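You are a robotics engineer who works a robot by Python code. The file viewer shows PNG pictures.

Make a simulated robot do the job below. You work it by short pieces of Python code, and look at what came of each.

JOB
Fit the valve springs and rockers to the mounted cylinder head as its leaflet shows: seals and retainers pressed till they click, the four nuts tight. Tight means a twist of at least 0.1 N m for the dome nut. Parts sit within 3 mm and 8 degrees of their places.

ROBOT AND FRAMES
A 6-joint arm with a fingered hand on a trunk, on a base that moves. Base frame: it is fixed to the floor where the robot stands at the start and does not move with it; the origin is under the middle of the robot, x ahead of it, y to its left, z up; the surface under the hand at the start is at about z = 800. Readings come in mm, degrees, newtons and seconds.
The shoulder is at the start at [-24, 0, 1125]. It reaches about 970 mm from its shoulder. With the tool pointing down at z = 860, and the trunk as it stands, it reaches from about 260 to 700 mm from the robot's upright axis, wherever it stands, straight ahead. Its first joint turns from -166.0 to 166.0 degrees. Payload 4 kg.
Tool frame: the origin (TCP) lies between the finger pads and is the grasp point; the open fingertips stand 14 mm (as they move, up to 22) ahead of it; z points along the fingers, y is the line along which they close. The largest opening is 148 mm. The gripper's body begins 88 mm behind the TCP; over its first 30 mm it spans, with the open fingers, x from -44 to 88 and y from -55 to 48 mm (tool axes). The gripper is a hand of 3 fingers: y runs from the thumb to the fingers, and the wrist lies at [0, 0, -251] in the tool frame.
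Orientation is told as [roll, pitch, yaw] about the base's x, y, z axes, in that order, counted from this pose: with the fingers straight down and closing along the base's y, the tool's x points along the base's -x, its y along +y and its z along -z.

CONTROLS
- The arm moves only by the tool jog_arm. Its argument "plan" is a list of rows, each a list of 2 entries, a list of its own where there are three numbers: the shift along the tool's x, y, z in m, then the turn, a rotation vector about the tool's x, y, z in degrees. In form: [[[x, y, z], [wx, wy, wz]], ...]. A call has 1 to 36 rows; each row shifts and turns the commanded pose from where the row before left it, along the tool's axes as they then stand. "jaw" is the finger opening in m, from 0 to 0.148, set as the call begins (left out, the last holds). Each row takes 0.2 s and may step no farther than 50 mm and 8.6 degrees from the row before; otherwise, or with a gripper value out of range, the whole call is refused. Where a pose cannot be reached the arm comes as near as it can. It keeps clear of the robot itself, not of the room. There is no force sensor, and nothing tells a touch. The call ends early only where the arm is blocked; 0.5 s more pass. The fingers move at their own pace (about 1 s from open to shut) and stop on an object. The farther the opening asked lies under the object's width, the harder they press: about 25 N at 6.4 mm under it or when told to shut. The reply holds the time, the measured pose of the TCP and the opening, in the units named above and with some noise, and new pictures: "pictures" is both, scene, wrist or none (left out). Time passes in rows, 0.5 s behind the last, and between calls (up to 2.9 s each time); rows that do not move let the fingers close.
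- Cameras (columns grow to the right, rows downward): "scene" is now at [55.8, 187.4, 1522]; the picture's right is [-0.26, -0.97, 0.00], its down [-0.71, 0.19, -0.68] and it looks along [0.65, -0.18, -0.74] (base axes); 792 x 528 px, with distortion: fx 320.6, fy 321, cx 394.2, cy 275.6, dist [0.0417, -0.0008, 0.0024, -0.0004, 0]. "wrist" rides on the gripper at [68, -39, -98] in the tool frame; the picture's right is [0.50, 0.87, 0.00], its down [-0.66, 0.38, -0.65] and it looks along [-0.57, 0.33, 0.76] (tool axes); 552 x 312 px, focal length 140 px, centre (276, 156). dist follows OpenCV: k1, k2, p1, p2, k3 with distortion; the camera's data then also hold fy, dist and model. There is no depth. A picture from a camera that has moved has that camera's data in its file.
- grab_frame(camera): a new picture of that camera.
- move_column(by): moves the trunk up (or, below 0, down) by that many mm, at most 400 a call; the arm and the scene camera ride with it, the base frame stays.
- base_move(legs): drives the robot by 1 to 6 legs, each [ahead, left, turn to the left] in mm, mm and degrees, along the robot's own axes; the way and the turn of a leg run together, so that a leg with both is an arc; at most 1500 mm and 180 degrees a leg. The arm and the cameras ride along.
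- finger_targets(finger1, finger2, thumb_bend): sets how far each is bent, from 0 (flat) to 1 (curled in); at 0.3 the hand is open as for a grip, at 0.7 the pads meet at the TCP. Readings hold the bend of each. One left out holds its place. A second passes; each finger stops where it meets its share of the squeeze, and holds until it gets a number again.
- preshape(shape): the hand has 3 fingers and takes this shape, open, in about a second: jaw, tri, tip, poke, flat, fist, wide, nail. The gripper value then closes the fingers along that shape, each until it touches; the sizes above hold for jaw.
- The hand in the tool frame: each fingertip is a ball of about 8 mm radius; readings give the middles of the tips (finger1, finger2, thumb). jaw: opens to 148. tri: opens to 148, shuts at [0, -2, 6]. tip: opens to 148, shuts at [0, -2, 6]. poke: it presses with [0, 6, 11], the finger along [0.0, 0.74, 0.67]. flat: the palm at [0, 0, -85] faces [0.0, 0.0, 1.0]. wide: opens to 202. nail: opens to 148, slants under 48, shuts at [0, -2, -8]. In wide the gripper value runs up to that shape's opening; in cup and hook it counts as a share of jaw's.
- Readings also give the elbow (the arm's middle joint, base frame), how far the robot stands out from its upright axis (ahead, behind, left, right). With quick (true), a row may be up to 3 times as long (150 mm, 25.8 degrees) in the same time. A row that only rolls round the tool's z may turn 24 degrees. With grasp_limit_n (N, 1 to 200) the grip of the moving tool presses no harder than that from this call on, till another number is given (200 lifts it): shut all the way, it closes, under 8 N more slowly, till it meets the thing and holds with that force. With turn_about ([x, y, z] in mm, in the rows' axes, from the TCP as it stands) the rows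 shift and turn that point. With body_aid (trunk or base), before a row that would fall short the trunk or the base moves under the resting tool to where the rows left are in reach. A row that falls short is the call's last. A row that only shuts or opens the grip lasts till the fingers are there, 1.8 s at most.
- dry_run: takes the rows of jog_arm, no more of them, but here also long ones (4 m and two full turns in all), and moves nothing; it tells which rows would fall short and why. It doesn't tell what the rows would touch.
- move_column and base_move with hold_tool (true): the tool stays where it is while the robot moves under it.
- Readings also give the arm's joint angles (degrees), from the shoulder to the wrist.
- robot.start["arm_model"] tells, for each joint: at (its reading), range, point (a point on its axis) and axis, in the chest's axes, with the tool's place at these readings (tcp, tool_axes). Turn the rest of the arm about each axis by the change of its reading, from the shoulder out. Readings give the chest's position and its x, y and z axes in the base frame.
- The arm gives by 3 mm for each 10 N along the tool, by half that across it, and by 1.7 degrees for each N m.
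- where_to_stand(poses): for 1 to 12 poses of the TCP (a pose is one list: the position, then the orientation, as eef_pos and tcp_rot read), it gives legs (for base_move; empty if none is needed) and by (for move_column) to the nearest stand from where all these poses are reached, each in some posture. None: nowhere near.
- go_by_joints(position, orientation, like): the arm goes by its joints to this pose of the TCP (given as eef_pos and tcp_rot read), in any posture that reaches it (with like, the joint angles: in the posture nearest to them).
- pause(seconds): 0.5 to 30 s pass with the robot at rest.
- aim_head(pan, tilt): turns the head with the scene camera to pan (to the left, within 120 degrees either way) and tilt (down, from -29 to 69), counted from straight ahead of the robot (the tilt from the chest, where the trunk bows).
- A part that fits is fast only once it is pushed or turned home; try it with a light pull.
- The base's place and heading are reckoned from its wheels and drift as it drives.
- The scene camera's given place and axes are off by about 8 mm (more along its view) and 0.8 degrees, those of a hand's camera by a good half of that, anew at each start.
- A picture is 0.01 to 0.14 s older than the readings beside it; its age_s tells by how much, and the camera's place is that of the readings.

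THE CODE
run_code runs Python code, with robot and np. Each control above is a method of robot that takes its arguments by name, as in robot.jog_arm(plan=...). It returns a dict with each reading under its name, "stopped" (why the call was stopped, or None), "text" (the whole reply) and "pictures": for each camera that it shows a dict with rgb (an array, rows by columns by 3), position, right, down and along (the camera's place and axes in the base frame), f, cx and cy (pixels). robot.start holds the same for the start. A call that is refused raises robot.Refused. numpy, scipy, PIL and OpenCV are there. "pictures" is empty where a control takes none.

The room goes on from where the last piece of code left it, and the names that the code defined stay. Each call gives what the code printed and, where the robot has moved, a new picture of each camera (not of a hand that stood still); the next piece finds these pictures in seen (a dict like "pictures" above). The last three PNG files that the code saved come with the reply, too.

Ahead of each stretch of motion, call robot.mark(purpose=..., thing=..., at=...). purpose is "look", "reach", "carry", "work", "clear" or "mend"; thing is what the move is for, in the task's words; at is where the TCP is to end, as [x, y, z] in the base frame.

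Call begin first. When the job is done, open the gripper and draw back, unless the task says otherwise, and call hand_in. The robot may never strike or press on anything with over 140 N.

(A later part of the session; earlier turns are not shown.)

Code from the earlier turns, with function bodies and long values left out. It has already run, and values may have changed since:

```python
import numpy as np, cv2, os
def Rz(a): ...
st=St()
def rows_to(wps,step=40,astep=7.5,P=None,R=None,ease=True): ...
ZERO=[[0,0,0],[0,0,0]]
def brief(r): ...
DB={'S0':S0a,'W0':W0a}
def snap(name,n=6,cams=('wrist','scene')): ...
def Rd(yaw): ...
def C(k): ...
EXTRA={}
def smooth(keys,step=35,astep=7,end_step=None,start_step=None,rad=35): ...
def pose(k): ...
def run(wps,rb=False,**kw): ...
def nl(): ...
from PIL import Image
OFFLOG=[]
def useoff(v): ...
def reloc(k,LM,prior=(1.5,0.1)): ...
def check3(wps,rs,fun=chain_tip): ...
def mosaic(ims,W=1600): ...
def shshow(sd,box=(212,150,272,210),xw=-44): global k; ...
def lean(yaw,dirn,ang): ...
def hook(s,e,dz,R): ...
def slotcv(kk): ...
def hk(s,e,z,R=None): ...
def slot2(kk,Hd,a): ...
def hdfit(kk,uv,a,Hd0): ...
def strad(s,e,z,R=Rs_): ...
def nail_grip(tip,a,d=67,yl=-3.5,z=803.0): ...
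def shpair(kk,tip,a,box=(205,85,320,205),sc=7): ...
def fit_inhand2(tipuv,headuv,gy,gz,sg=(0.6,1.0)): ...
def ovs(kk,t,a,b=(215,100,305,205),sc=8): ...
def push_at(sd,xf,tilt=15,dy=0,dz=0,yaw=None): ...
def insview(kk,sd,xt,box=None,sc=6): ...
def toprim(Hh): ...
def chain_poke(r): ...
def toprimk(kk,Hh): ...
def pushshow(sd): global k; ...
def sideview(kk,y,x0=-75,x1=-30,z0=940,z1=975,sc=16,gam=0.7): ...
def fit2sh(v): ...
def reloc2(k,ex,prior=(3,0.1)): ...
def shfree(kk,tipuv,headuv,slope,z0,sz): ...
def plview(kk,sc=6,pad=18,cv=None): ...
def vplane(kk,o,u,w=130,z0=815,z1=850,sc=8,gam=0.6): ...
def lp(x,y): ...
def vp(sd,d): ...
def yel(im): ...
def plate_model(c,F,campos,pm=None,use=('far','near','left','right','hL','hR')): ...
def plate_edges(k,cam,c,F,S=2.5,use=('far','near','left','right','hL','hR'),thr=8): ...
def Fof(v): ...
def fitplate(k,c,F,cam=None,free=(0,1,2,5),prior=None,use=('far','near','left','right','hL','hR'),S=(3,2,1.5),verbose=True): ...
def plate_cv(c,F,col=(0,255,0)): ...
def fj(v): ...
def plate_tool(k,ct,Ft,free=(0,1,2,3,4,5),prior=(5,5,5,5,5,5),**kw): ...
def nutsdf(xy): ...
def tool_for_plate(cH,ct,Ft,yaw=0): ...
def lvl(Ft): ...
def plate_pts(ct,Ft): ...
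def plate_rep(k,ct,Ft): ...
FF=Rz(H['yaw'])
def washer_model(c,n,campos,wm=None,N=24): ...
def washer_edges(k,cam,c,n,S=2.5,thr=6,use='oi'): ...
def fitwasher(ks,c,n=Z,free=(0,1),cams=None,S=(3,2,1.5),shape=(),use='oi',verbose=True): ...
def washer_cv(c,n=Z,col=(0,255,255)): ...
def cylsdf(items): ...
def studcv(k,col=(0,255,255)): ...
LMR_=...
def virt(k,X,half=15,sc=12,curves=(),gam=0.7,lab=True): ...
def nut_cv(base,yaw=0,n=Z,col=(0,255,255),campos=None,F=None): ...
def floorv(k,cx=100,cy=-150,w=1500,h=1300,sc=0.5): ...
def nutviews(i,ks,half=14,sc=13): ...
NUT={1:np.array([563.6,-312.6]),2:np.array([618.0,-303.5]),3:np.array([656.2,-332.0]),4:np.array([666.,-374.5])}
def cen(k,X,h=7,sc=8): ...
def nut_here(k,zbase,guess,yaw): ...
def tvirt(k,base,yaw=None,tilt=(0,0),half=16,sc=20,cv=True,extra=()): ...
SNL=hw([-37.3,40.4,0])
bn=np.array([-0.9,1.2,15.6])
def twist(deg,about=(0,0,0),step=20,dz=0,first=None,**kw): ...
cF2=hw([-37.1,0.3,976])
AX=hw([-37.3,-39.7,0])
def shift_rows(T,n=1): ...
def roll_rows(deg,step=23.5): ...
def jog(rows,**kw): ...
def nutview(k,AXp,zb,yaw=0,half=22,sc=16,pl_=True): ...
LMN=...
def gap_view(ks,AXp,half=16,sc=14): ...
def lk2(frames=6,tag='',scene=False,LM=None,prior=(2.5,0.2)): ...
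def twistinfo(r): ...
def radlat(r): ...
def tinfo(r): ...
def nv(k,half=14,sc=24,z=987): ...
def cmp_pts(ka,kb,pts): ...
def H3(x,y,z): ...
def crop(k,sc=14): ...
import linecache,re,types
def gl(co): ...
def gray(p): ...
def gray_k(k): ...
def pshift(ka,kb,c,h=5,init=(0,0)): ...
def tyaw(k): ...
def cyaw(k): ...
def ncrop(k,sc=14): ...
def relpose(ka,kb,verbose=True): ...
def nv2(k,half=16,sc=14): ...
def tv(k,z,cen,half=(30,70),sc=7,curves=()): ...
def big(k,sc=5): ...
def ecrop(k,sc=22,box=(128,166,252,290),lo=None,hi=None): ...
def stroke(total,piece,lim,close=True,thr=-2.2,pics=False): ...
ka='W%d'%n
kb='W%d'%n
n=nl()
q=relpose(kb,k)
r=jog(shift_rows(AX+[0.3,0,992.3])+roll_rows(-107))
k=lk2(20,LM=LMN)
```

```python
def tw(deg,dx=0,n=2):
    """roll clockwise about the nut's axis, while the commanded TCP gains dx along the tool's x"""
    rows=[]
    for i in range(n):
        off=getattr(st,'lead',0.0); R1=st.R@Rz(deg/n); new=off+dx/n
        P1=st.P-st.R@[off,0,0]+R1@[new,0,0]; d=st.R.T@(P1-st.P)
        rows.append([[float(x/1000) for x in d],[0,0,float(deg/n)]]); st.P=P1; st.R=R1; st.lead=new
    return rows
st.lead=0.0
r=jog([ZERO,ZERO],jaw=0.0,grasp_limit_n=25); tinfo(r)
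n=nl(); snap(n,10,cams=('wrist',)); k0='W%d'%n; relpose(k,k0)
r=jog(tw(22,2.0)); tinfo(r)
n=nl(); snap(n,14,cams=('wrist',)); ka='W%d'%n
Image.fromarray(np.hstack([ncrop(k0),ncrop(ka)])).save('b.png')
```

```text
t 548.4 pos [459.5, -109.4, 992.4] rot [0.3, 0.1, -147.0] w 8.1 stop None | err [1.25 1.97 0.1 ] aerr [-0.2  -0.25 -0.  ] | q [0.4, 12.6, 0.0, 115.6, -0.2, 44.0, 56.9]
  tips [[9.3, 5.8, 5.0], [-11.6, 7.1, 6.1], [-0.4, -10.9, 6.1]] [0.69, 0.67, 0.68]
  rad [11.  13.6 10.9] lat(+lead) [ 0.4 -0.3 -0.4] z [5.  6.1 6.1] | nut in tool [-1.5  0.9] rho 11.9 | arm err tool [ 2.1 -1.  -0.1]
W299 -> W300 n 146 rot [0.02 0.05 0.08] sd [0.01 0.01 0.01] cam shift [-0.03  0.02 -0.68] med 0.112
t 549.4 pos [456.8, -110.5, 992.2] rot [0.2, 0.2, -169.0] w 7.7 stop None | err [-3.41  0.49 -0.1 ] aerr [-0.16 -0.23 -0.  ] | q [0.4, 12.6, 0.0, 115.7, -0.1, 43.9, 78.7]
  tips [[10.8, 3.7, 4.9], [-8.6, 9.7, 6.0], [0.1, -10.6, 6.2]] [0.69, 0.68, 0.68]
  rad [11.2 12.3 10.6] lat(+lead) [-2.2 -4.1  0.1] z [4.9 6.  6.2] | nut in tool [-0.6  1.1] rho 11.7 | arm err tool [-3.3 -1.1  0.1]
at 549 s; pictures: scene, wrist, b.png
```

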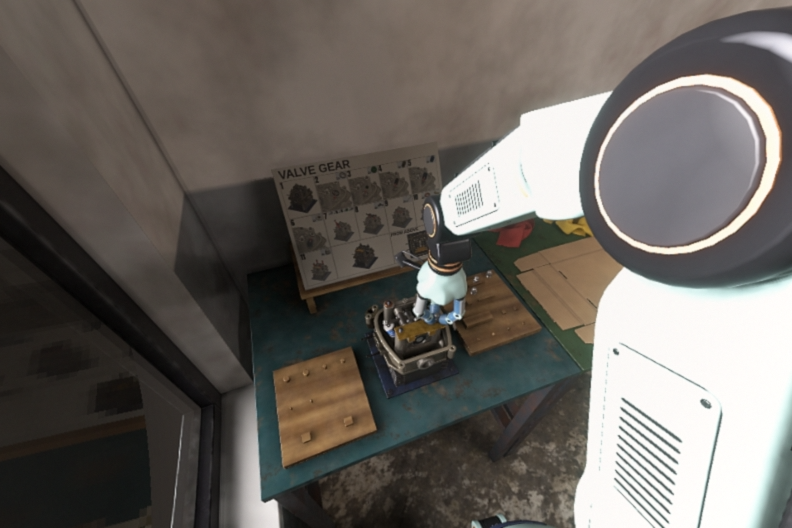

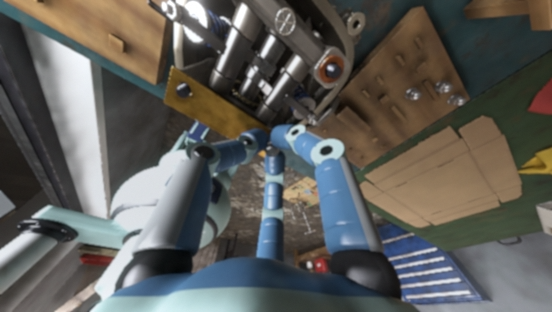

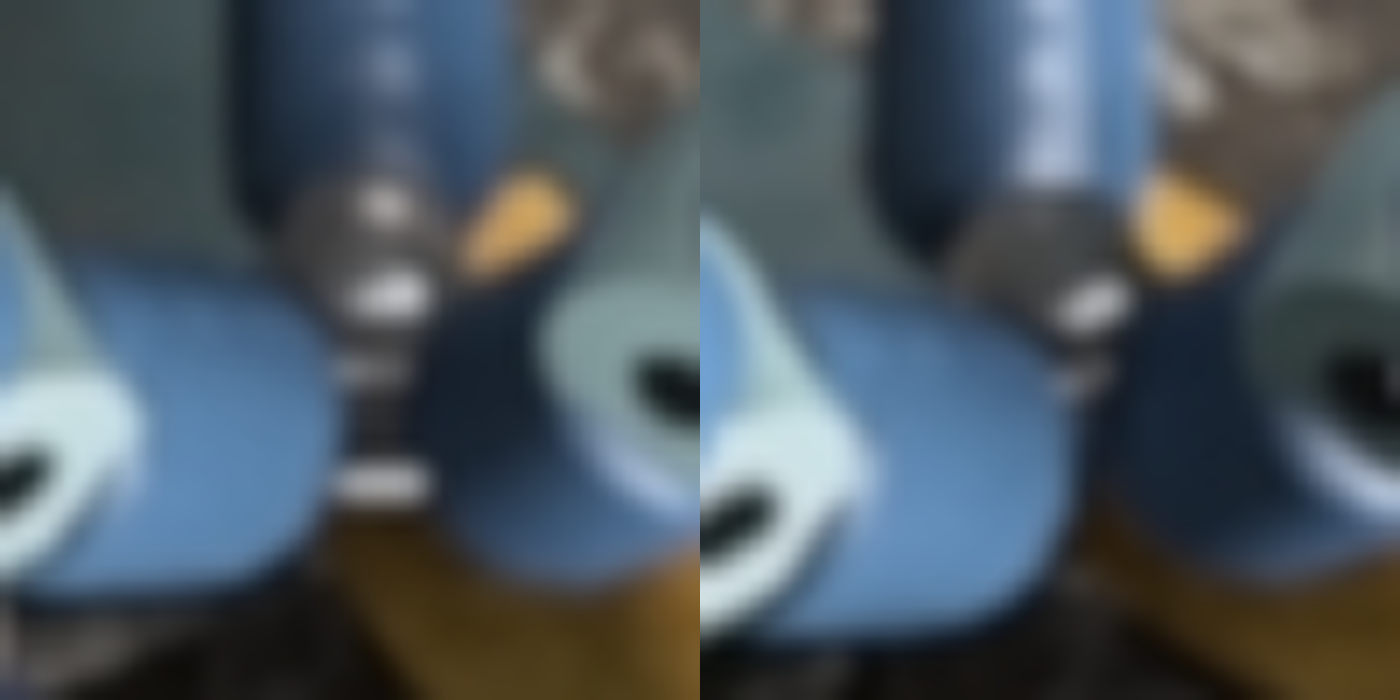

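```python
r=jog(tw(8,2.5,1)); tinfo(r)
n=nl(); snap(n,14,cams=('wrist',)); kb='W%d'%n
Image.fromarray(np.hstack([ncrop(ka),ncrop(kb)])).save('b.png')
```

```text
t 550.1 pos [464.8, -111.3, 992.8] rot [0.1, 0.1, -176.8] w 7.9 stop None | err [ 2.06 -0.16  0.5 ] aerr [-0.09 -0.11  0.2 ] | q [0.5, 13.2, 0.0, 114.4, -0.1, 44.6, 86.5]
  tips [[3.8, 0.5, 1.5], [-14.9, 10.3, 6.7], [0.0, -7.9, 5.0]] [0.73, 0.65, 0.69]
  rad [ 3.5 18.1  7.9] lat(+lead) [-1.5 -1.5 -0. ] z [1.5 6.7 5. ] | nut in tool [-8.   0.8] rho 11.8 | arm err tool [ 2.   0.3 -0.5]
at 550 s; pictures: scene, wrist, b.png
```

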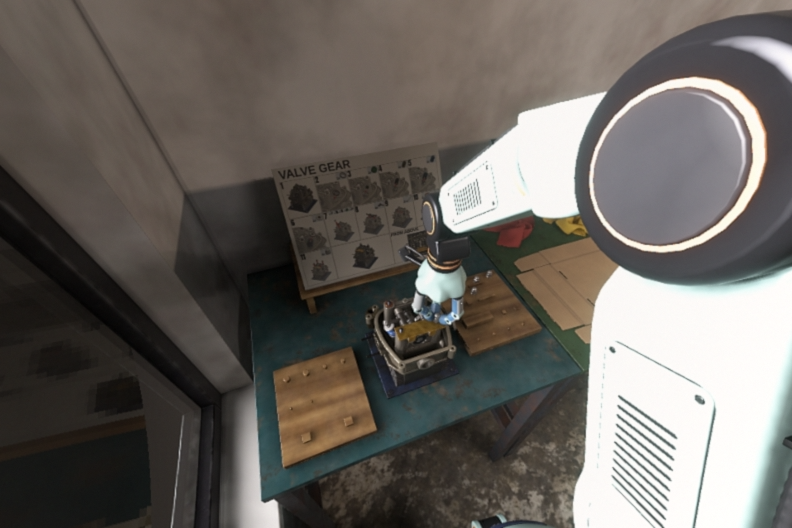

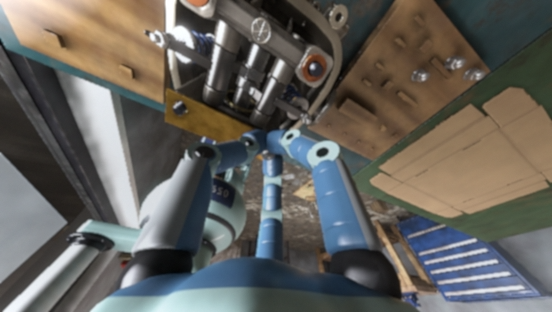

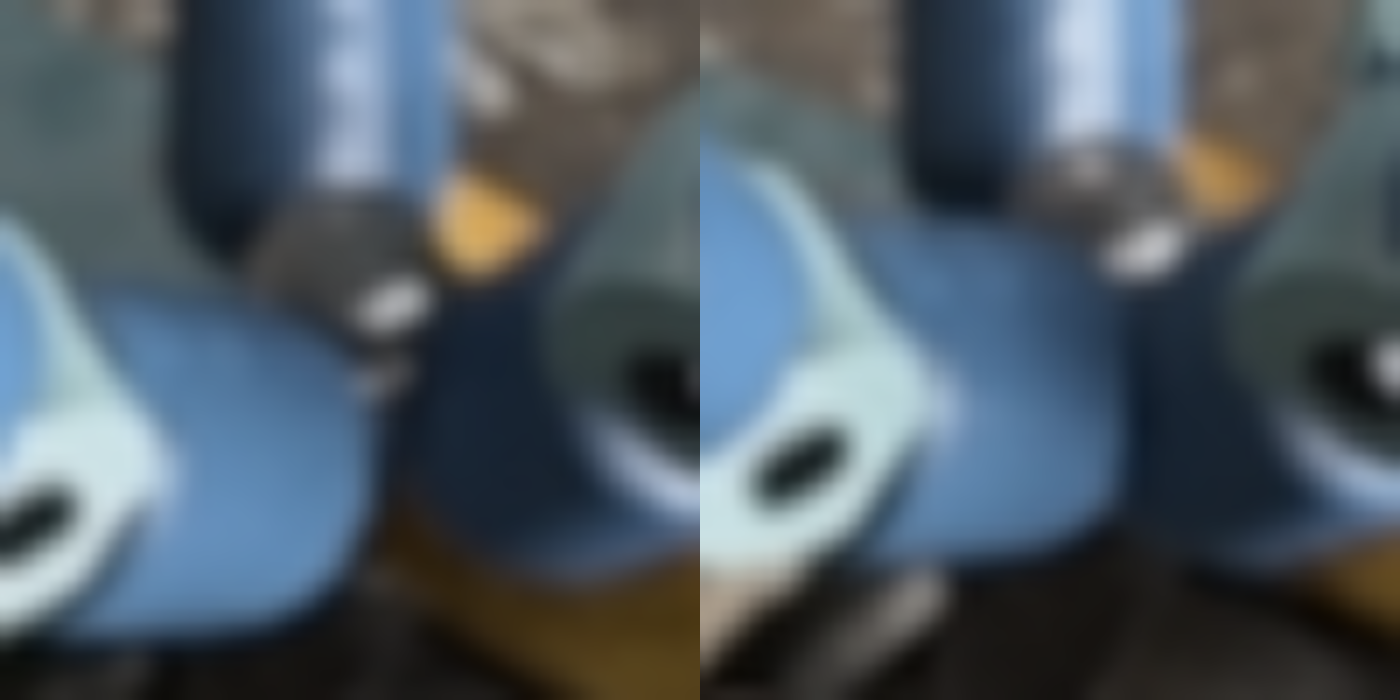

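```python
st.lead=0.0
r=jog([ZERO]+shift_rows(AX+[0.3,0,992.3])+roll_rows(-30),jaw=0.026); tinfo(r)
k=lk2(20,LM=LMN)
Image.fromarray(np.hstack([ecrop('W299',19,lo=20,hi=200),ecrop(k,19,lo=20,hi=200)])).save('b.png'); relpose('W299',k)
```

```text
t 552.9 pos [460.1, -109.2, 992.9] rot [0.2, 0.2, -146.7] w 28.4 stop None | err [1.85 2.17 0.6 ] aerr [-0.06 -0.28  0.3 ] | q [0.4, 12.7, 0.0, 115.5, 0.0, 43.9, 56.4]
  tips [[18.2, 9.6, 5.1], [-19.7, 10.3, 6.6], [-0.2, -20.2, 5.4]] [0.63, 0.63, 0.62]
  rad [20.6 22.2 20.2] lat(+lead) [-0.8  0.9 -0.2] z [5.1 6.6 5.4] | nut in tool [-0.9  0.8] rho 21.0 | arm err tool [ 2.7 -0.8 -0.6]
  loc W303 [ 0.94  0.43 -0.14  0.08 -0.01 -0.07] n {'table': 3} med 0.1 sd [1.24 1.03 1.61]
  true [ 459.74 -107.33  991.77] true-cmd [ 1.49  4.04 -0.53] raw [2.09 2.44 2.07]
  TCP H [-35.17 -35.82 991.77] 
W299 -> W303 n 137 rot [ 0.14 -0.02  0.39] sd [0.01 0.01 0.01] cam shift [0.52 0.24 0.07] med 0.112
at 553 s; pictures: scene, wrist, b.png
```

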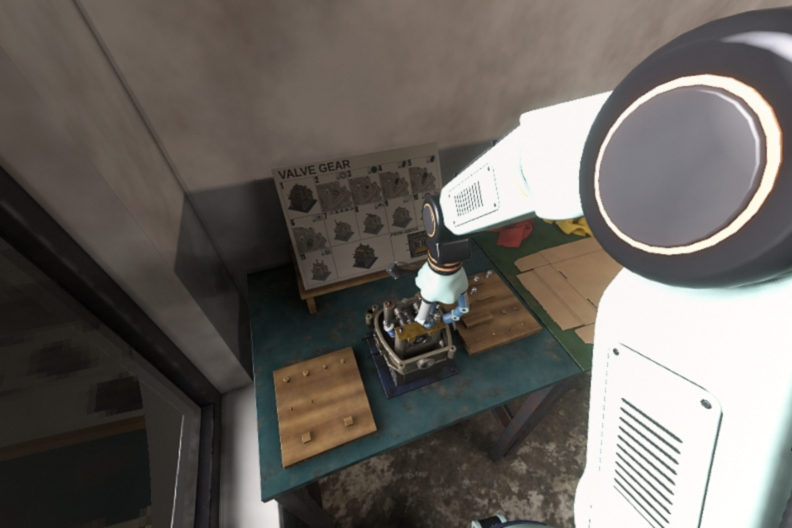

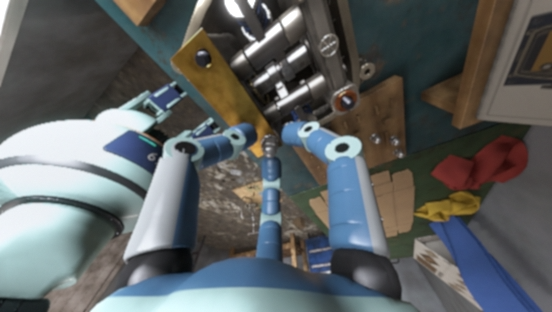

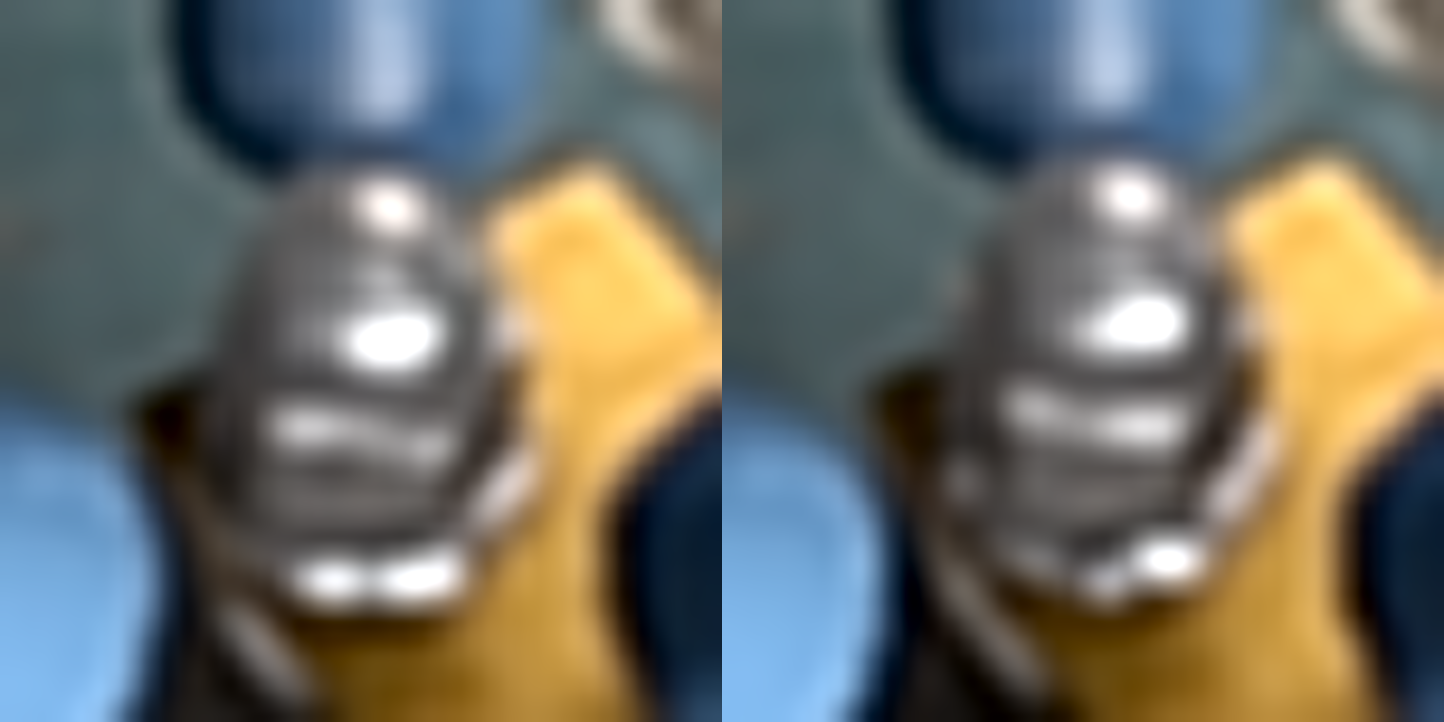

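```python
robot.mark(purpose='work',thing='dome nut 1',at=[458,-111,992.3])
r=jog(shift_rows(AX+[-0.5,-0.8,992.3])+roll_rows(23,12)); tinfo(r)
n=nl(); snap(n,14,cams=('wrist',)); k0='W%d'%n
st.lead=0.0
r=jog([ZERO,ZERO],jaw=0.0,grasp_limit_n=25); tinfo(r)
n=nl(); snap(n,14,cams=('wrist',)); k1='W%d'%n; relpose(k0,k1)
r=jog(tw(8,1.5,2)+[ZERO]); tinfo(r)
n=nl(); snap(n,14,cams=('wrist',)); k2='W%d'%n
Image.fromarray(np.hstack([ncrop(k0,10),ncrop(k1,10),ncrop(k2,10)])).save('b.png')
```

```text
t 553.9 pos [457.5, -110.0, 992.8] rot [0.1, 0.2, -170.0] w 28.4 stop None | err [0.05 2.17 0.5 ] aerr [-0.06 -0.21 -0.  ] | q [0.5, 12.4, 0.0, 115.8, -0.1, 44.0, 79.6]
  tips [[18.2, 9.6, 5.1], [-19.7, 10.3, 6.6], [-0.2, -20.2, 5.4]] [0.63, 0.63, 0.62]
  rad [20.6 22.2 20.2] lat(+lead) [-0.8  0.9 -0.2] z [5.1 6.6 5.4] | nut in tool [-0.9  0.8] rho 21.0 | arm err tool [ 0.4 -2.1 -0.5]
t 555.8 pos [456.7, -110.4, 991.8] rot [0.2, 0.2, -169.6] w 11.9 stop None | err [-0.75  1.77 -0.5 ] aerr [-0.16 -0.23  0.4 ] | q [0.4, 12.4, 0.0, 115.9, -0.2, 43.8, 79.4]
  tips [[10.5, 4.7, 4.9], [-10.3, 7.4, 5.3], [0.0, -12.2, 3.5]] [0.68, 0.68, 0.67]
  rad [11.4 12.6 12.2] lat(+lead) [-1.2 -1.3 -0. ] z [4.9 5.3 3.5] | nut in tool [-0.7 -0.1] rho 12.2 | arm err tool [-0.4 -1.9  0.5]
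W304 -> W305 n 175 rot [-0.07 -0.07 -0.58] sd [0.02 0.02 0.01] cam shift [-0.11 -0.43 -1.12] med 0.153
t 556.7 pos [457.1, -110.1, 992.0] rot [0.3, 0.0, -177.5] w 11.8 stop None | err [-1.84  2.02 -0.3 ] aerr [-0.3  -0.01  0.5 ] | q [0.3, 12.7, 0.0, 115.6, -0.4, 44.2, 87.6]
  tips [[10.7, 3.6, 5.6], [-10.0, 9.1, 4.8], [0.0, -12.2, 3.5]] [0.68, 0.68, 0.67]
  rad [11.1 13.2 12.2] lat(+lead) [-2.2 -2.9 -0. ] z [5.6 4.8 3.5] | nut in tool [-1.3  0.2] rho 12.5 | arm err tool [-1.8 -2.1  0.3]
at 557 s; pictures: scene, wrist, b.png
```

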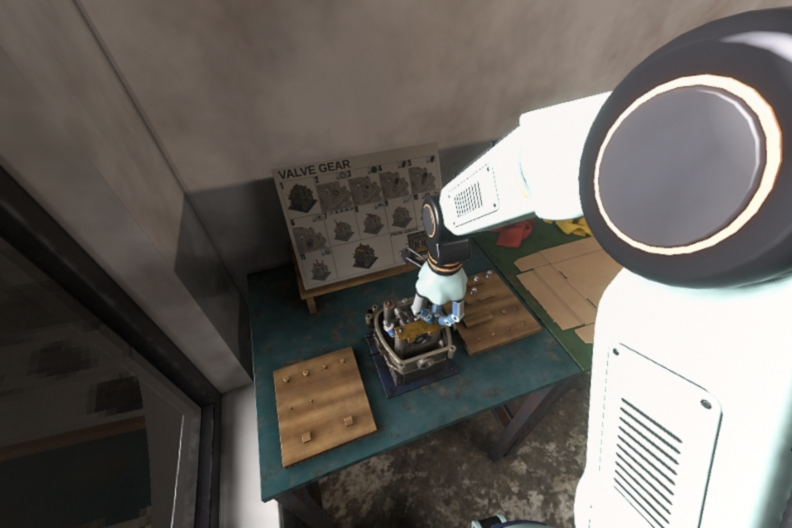

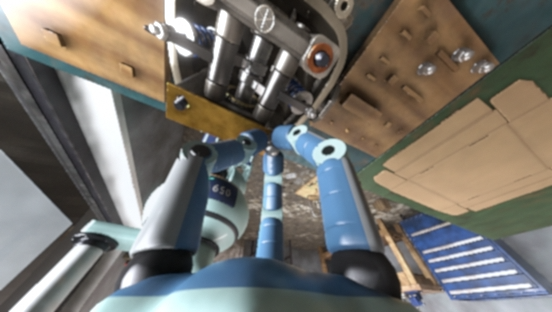

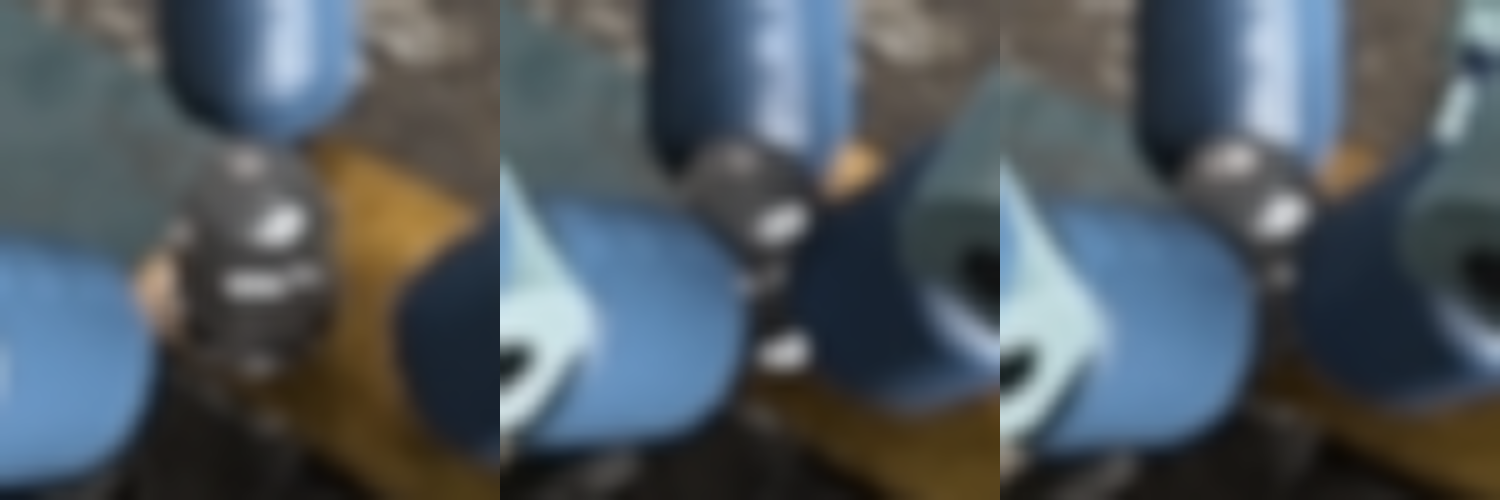

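```python
r=robot.pause(seconds=0.5); st.last=r; brief(r); tinfo(r)
n=nl(); snap(n,14,cams=('wrist',)); k3='W%d'%n; relpose(k2,k3)
r=jog([ZERO,ZERO],jaw=0.026); tinfo(r)
n=nl(); snap(n,14,cams=('wrist',)); k4='W%d'%n; q=relpose(k3,k4)
def springback(q,k):
    d=q[3:]+np.cross(np.radians(q[:3]),pose(k)[0]-C(k)['position']); print('  TCP shift',d.round(2),'roll %.2f'%q[2],'-> T %.3f'%(-q[2]/1.7),' with q1 share taken out %.3f'%(-(q[2]-np.degrees(d[1]/430))/1.7))
springback(q,k3)
Image.fromarray(np.hstack([ecrop(k0,19,lo=10,hi=170),ecrop(k4,19,lo=10,hi=170)])).save('b.png')
```

```text
t 557.2 pos [457.2, -110.2, 991.9] rot [0.3, 0.0, -177.5] w 12.2 stop None | err [-1.74  1.92 -0.4 ] aerr [-0.3  -0.01  0.5 ] | q [0.3, 12.7, 0.0, 115.5, -0.4, 44.2, 87.5]
  rad [12.6 12.6 12.2] lat(+lead) [-1.5 -1.4 -0. ] z [4.3 5.1 3.5] | nut in tool [0.1 0.3] rho 12.5 | arm err tool [-1.7 -2.   0.4]
W306 -> W307 n 224 rot [-0.01  0.    0.05] sd [0.   0.01 0.01] cam shift [ 0.21 -0.01 -0.03] med 0.079
t 559.0 pos [458.9, -109.8, 991.2] rot [0.4, 0.1, -177.8] w 26.7 stop None | err [-0.04  2.32 -1.1 ] aerr [-0.4  -0.11  0.2 ] | q [0.4, 12.7, 0.0, 115.5, -0.3, 44.1, 87.7]
  tips [[18.5, 9.4, 6.0], [-18.2, 10.5, 6.4], [0.0, -21.6, 6.1]] [0.63, 0.63, 0.63]
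  rad [20.7 21.  21.6] lat(+lead) [-1.1  0.  -0. ] z [6.  6.4 6.1] | nut in tool [-0.2 -0.5] rho 21.1 | arm err tool [ 0.  -2.3  1.1]
W307 -> W308 n 202 rot [ 0.04 -0.14 -0.28] sd [0.01 0.02 0.01] cam shift [ 1.16 -0.53  0.44] med 0.144
  TCP shift [ 1.21 -0.13  0.26] roll -0.29 -> T 0.168  with q1 share taken out 0.157
at 559 s; pictures: scene, wrist, b.png
```

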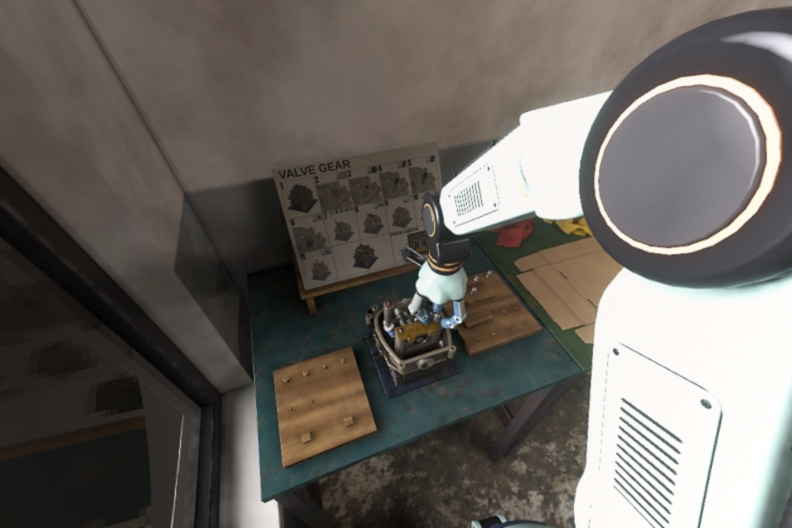

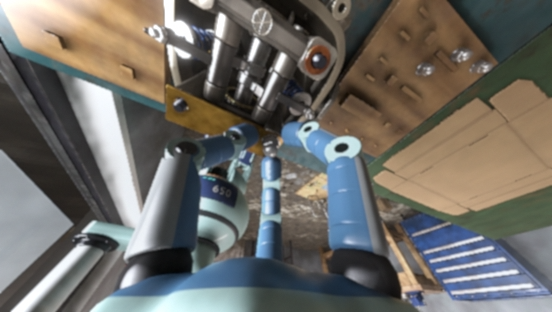

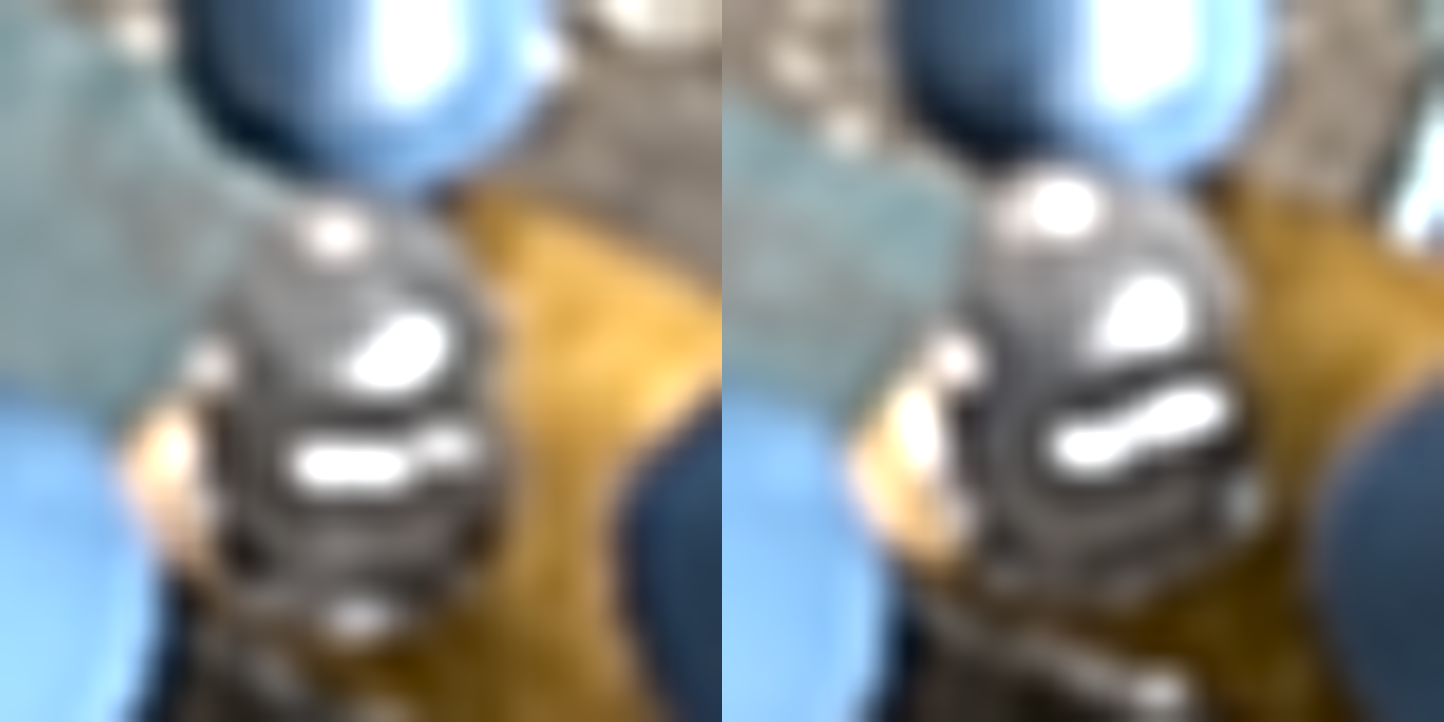

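```python
print([(o[0],np.round(o[3],1)) for o in OFFLOG if o[0] in('W255','W256','W257','W258','W259','W260','W261')])
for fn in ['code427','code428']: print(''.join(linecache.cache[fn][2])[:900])
st.lead=0.0
R2=Rd(-76); T=np.r_[NUT[2],856.]
P0=st.P.copy()
keys=[(P0+[0,0,22],st.R),(P0+[35,-75,32],None),(np.array([590,-275,930.]),None),(T+[0,0,18],R2),(T,R2)]
wps=smooth(keys,36,8.3,end_step=7,start_step=9,rad=60)
check3(wps[2:],(20,)*3)
rows,_=rows_to(wps,50,8.5); print(len(rows),robot.dry_run(plan=rows[:36])['text'][:200])
```

```text
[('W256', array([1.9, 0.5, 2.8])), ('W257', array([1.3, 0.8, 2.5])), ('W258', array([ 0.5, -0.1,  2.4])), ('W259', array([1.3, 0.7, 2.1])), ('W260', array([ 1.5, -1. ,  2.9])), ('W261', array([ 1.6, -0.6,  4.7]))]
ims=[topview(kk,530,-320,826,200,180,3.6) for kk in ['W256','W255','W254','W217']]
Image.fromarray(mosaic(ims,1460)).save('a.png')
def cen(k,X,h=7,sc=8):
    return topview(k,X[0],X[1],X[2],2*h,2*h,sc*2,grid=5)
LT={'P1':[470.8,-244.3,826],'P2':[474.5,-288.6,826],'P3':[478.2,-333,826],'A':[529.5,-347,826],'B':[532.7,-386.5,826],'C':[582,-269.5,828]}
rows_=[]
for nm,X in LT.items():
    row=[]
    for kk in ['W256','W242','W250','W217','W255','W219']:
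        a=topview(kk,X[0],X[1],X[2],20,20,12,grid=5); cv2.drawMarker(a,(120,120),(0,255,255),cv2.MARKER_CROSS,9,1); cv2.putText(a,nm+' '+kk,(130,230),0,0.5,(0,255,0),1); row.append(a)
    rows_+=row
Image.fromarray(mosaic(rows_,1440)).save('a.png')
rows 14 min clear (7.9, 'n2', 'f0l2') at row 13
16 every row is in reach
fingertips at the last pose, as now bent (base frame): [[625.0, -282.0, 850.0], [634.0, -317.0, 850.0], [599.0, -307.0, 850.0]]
at 559 s; pictures: scene, wrist
```

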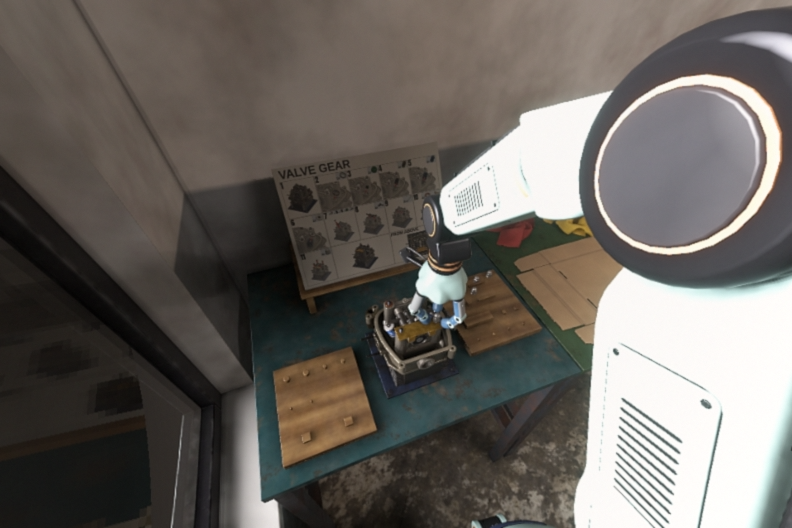

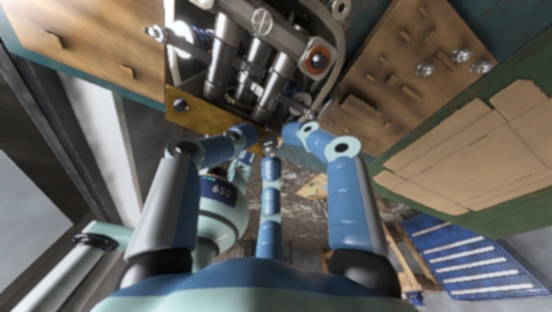

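```python
useoff([1.2,0.3,2.4])
P0=st.P.copy()
keys=[(P0+[0,0,30],st.R),(P0+[35,-75,36],None),(np.array([590,-275,930.]),None),(T+[0,0,18],R2),(T,R2)]
wps=smooth(keys,36,8.3,end_step=7,start_step=9,rad=60); print([(w[0]-P0).round(1).tolist() for w in wps[:4]])
robot.mark(purpose='reach',thing='dome nut 2',at=[618,-303.5,837.7])
r=run(wps,jaw=0.022,hold=1)
k=lk2(10,'above n2'); P,R=pose(k)
Image.fromarray(nut_here(k,821.2,NUT[2],14)).save('a.png')
```

```text
[[0.0, 0.0, 11.8], [2.6, -5.5, 28.5], [12.6, -26.9, 32.2], [23.6, -49.6, 33.1]]
t 562.6 pos [619.4, -303.7, 857.2] rot [0.2, -0.2, -75.9] w 22.2 stop None | err [ 1.4 -0.2  1.2] aerr [-0.15 -0.24  0.1 ] | q [18.5, 49.5, 0.0, 72.8, 3.2, 50.4, -34.4]
  tips [[15.8, 10.1, 6.1], [-17.3, 8.4, 6.0], [0.1, -19.2, 6.2]] [0.64, 0.64, 0.64]
no matches
no matches
  true [ 617.53 -302.4   858.37] raw [0.73 1.4  4.77]
  TCP H [ 105.66 -243.47  858.37] above n2
at 563 s; pictures: scene, wrist, a.png
```

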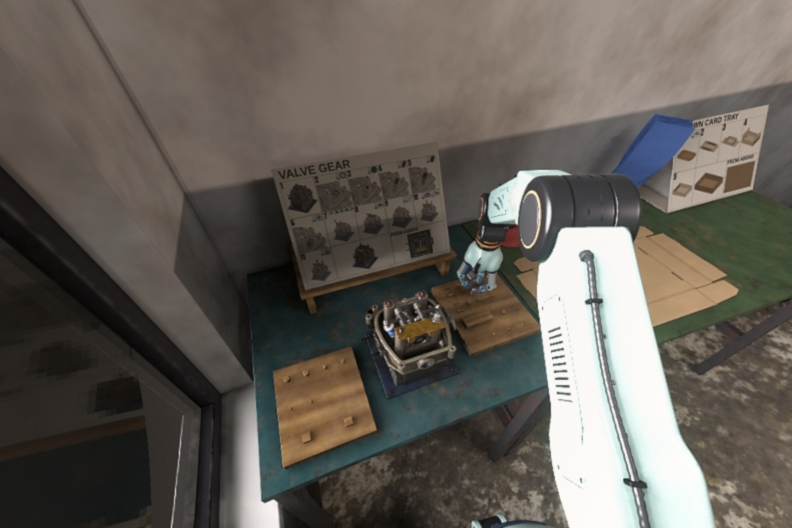

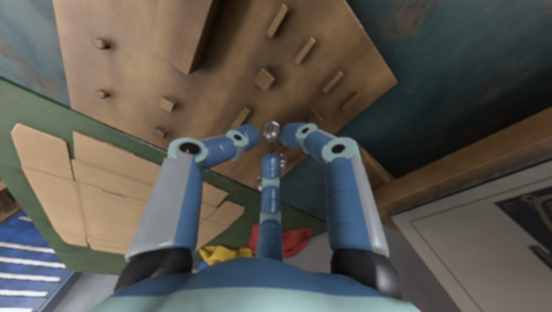

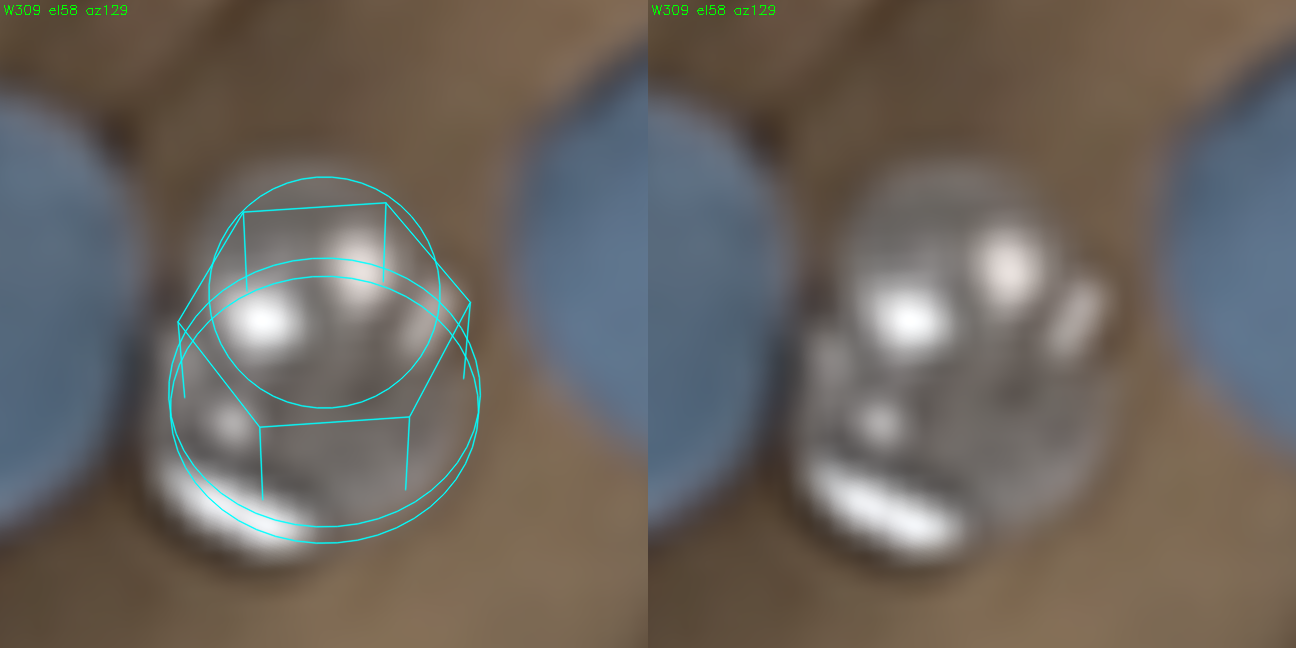

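```python
for P_,R_,r_ in st.log:
    if 470<r_['time_s']<482: print(P_.round(1), r_['time_s'], r_['eef_pos'], r_['tcp_rot'], r_['grip_width'], r_['fingertips'])
print(DB['W258']['state']['eef_pos'],pose('W258')[0],DB['W258']['state']['fingertips'])
try: reloc(k,LMR_,(2.5,0.2))
except Exception as e: print(e)
P0=st.P.copy(); T=np.r_[P0[:2]+[0.9,-0.1],837.4]
r=run([(np.r_[T[:2],848.],R2,50),(np.r_[T[:2],841.],R2,50),(T,R2,50)],hold=1)
k=lk2(10,'at n2'); P,R=pose(k)
Image.fromarray(np.vstack([nut_here(k,821.2,P[:2],14),nut_here('W258',821.2,pose('W258')[0][:2],35)])).save('a.png')
```

```text
[ 563.6 -312.6  858. ] 474.8 [563.9, -313.0, 857.0] [0.0, -0.1, 14.0] 26.7 [[14.6, 8.2, 5.4], [-13.8, 7.8, 4.9], [0.4, -22.1, 5.6]]
[ 565.8 -311.6  846.5] 476.4 [565.2, -311.7, 846.1] [0.1, 0.0, 52.2] 24.6 [[17.0, 10.5, 5.5], [-16.4, 9.4, 6.2], [0.3, -19.8, 6.1]]
[ 564.5 -311.7  838.2] 477.2 [563.9, -311.9, 838.8] [0.0, 0.0, 52.1] 24.6 [[17.0, 10.5, 5.5], [-16.4, 9.4, 6.2], [-0.9, -18.5, 5.3]]
[ 564.5 -311.7  860.2] 479.3 [565.3, -309.1, 859.3] [0.0, 0.0, 52.1] 9.9 [[10.9, 7.1, 5.9], [-10.6, 7.2, 5.5], [0.1, -11.5, 5.4]]
[565.8, -310.6, 836.8] [ 564.   -310.79  837.64] [[10.9, 7.1, 5.9], [-11.7, 8.1, 6.1], [0.1, -11.5, 5.4]]
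no matches
no matches
  true [ 617.53 -302.4   858.37] true-cmd [-0.47  1.1   2.37] raw [0.73 1.4  4.77]
t 563.5 pos [619.4, -303.4, 837.2] rot [0.1, -0.1, -75.9] w 22.2 stop None | err [ 0.5  0.2 -0.2] aerr [-0.07 -0.12  0.1 ] | q [18.4, 51.6, 0.0, 72.1, 3.3, 48.9, -34.4]
  tips [[15.8, 10.1, 6.1], [-17.3, 8.4, 6.0], [0.1, -19.2, 6.2]] [0.64, 0.64, 0.64]
no matches
no matches
  true [ 618.61 -303.04  839.26] raw [0.91 0.86 4.26]
  TCP H [ 106.67 -244.2   839.26] at n2
at 564 s; pictures: scene, wrist, a.png
```

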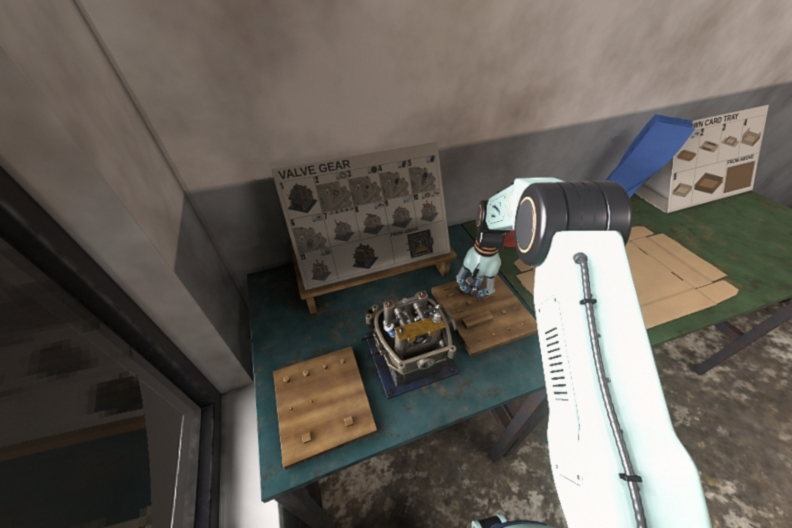

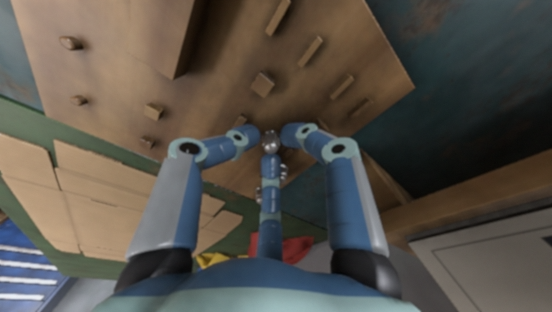

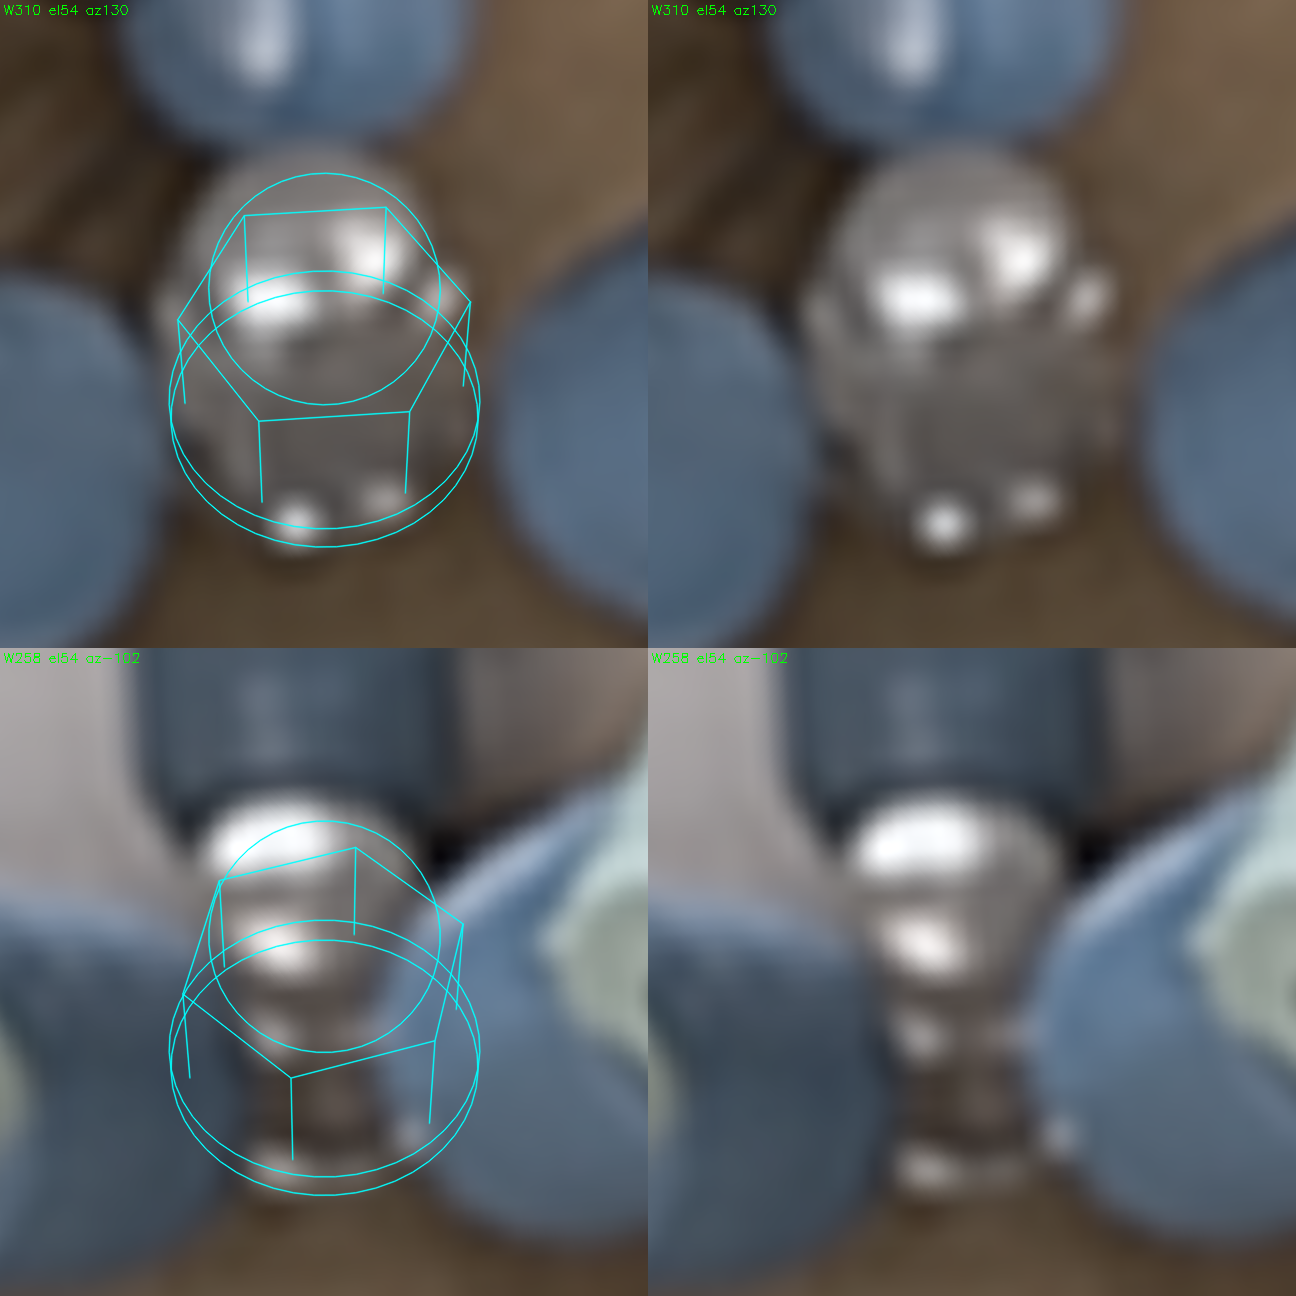

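```python
r=jog([ZERO],jaw=0.0,grasp_limit_n=8); tinfo(r)
n=nl(); snap(n,8,cams=('wrist',)); kp='W%d'%n
EXTRA.pop('n2',None)
a_,b_,c_=radlat(r)
if 11<a_.mean()<14.5:
    robot.mark(purpose='carry',thing='dome nut 2',at=[float(x) for x in SNL+[0,0,997]])
    P0=st.P.copy(); r=run([(P0+[0,0,5],R2,50),(P0+[0,0,13],R2,50),(P0+[0,0,22],R2,50)]); tinfo(r)
    n=nl(); snap(n,10,cams=('wrist',)); k='W%d'%n
    Image.fromarray(mosaic([tvirt(k,bn,-5),tvirt(k,bn,cv=False),tvirt('W259',bn,-10),tvirt(kp,bn,-5)],1300)).save('a.png')
print(bn)
```

```text
t 564.8 pos [619.3, -303.4, 837.4] rot [0.2, -0.2, -75.9] w 10.9 stop None | err [0.4 0.2 0. ] aerr [-0.15 -0.24  0.1 ] | q [18.4, 51.6, 0.0, 72.2, 3.2, 48.9, -34.4]
  tips [[10.6, 6.2, 6.3], [-11.5, 5.7, 5.8], [0.1, -13.2, 4.7]] [0.68, 0.68, 0.67]
  rad [12.3 12.8 13.2] lat(+lead) [0.1 0.8 0.1] z [6.3 5.8 4.7] | nut in tool [-0.3 -0.4] rho 12.8 | arm err tool [0.1 0.4 0. ]
t 565.8 pos [619.3, -303.4, 859.1] rot [0.2, -0.2, -76.0] w 10.9 stop None | err [ 0.4  0.2 -0.3] aerr [-0.15 -0.24  0.  ] | q [18.4, 49.5, 0.0, 72.7, 3.2, 50.4, -34.2]
  tips [[10.6, 6.2, 6.3], [-11.5, 5.7, 5.8], [0.1, -13.2, 4.7]] [0.68, 0.68, 0.67]
  rad [12.3 12.8 13.2] lat(+lead) [0.1 0.8 0.1] z [6.3 5.8 4.7] | nut in tool [-0.3 -0.4] rho 12.8 | arm err tool [0.1 0.4 0.3]
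[-0.9  1.2 15.6]
at 566 s; pictures: scene, wrist, a.png
```

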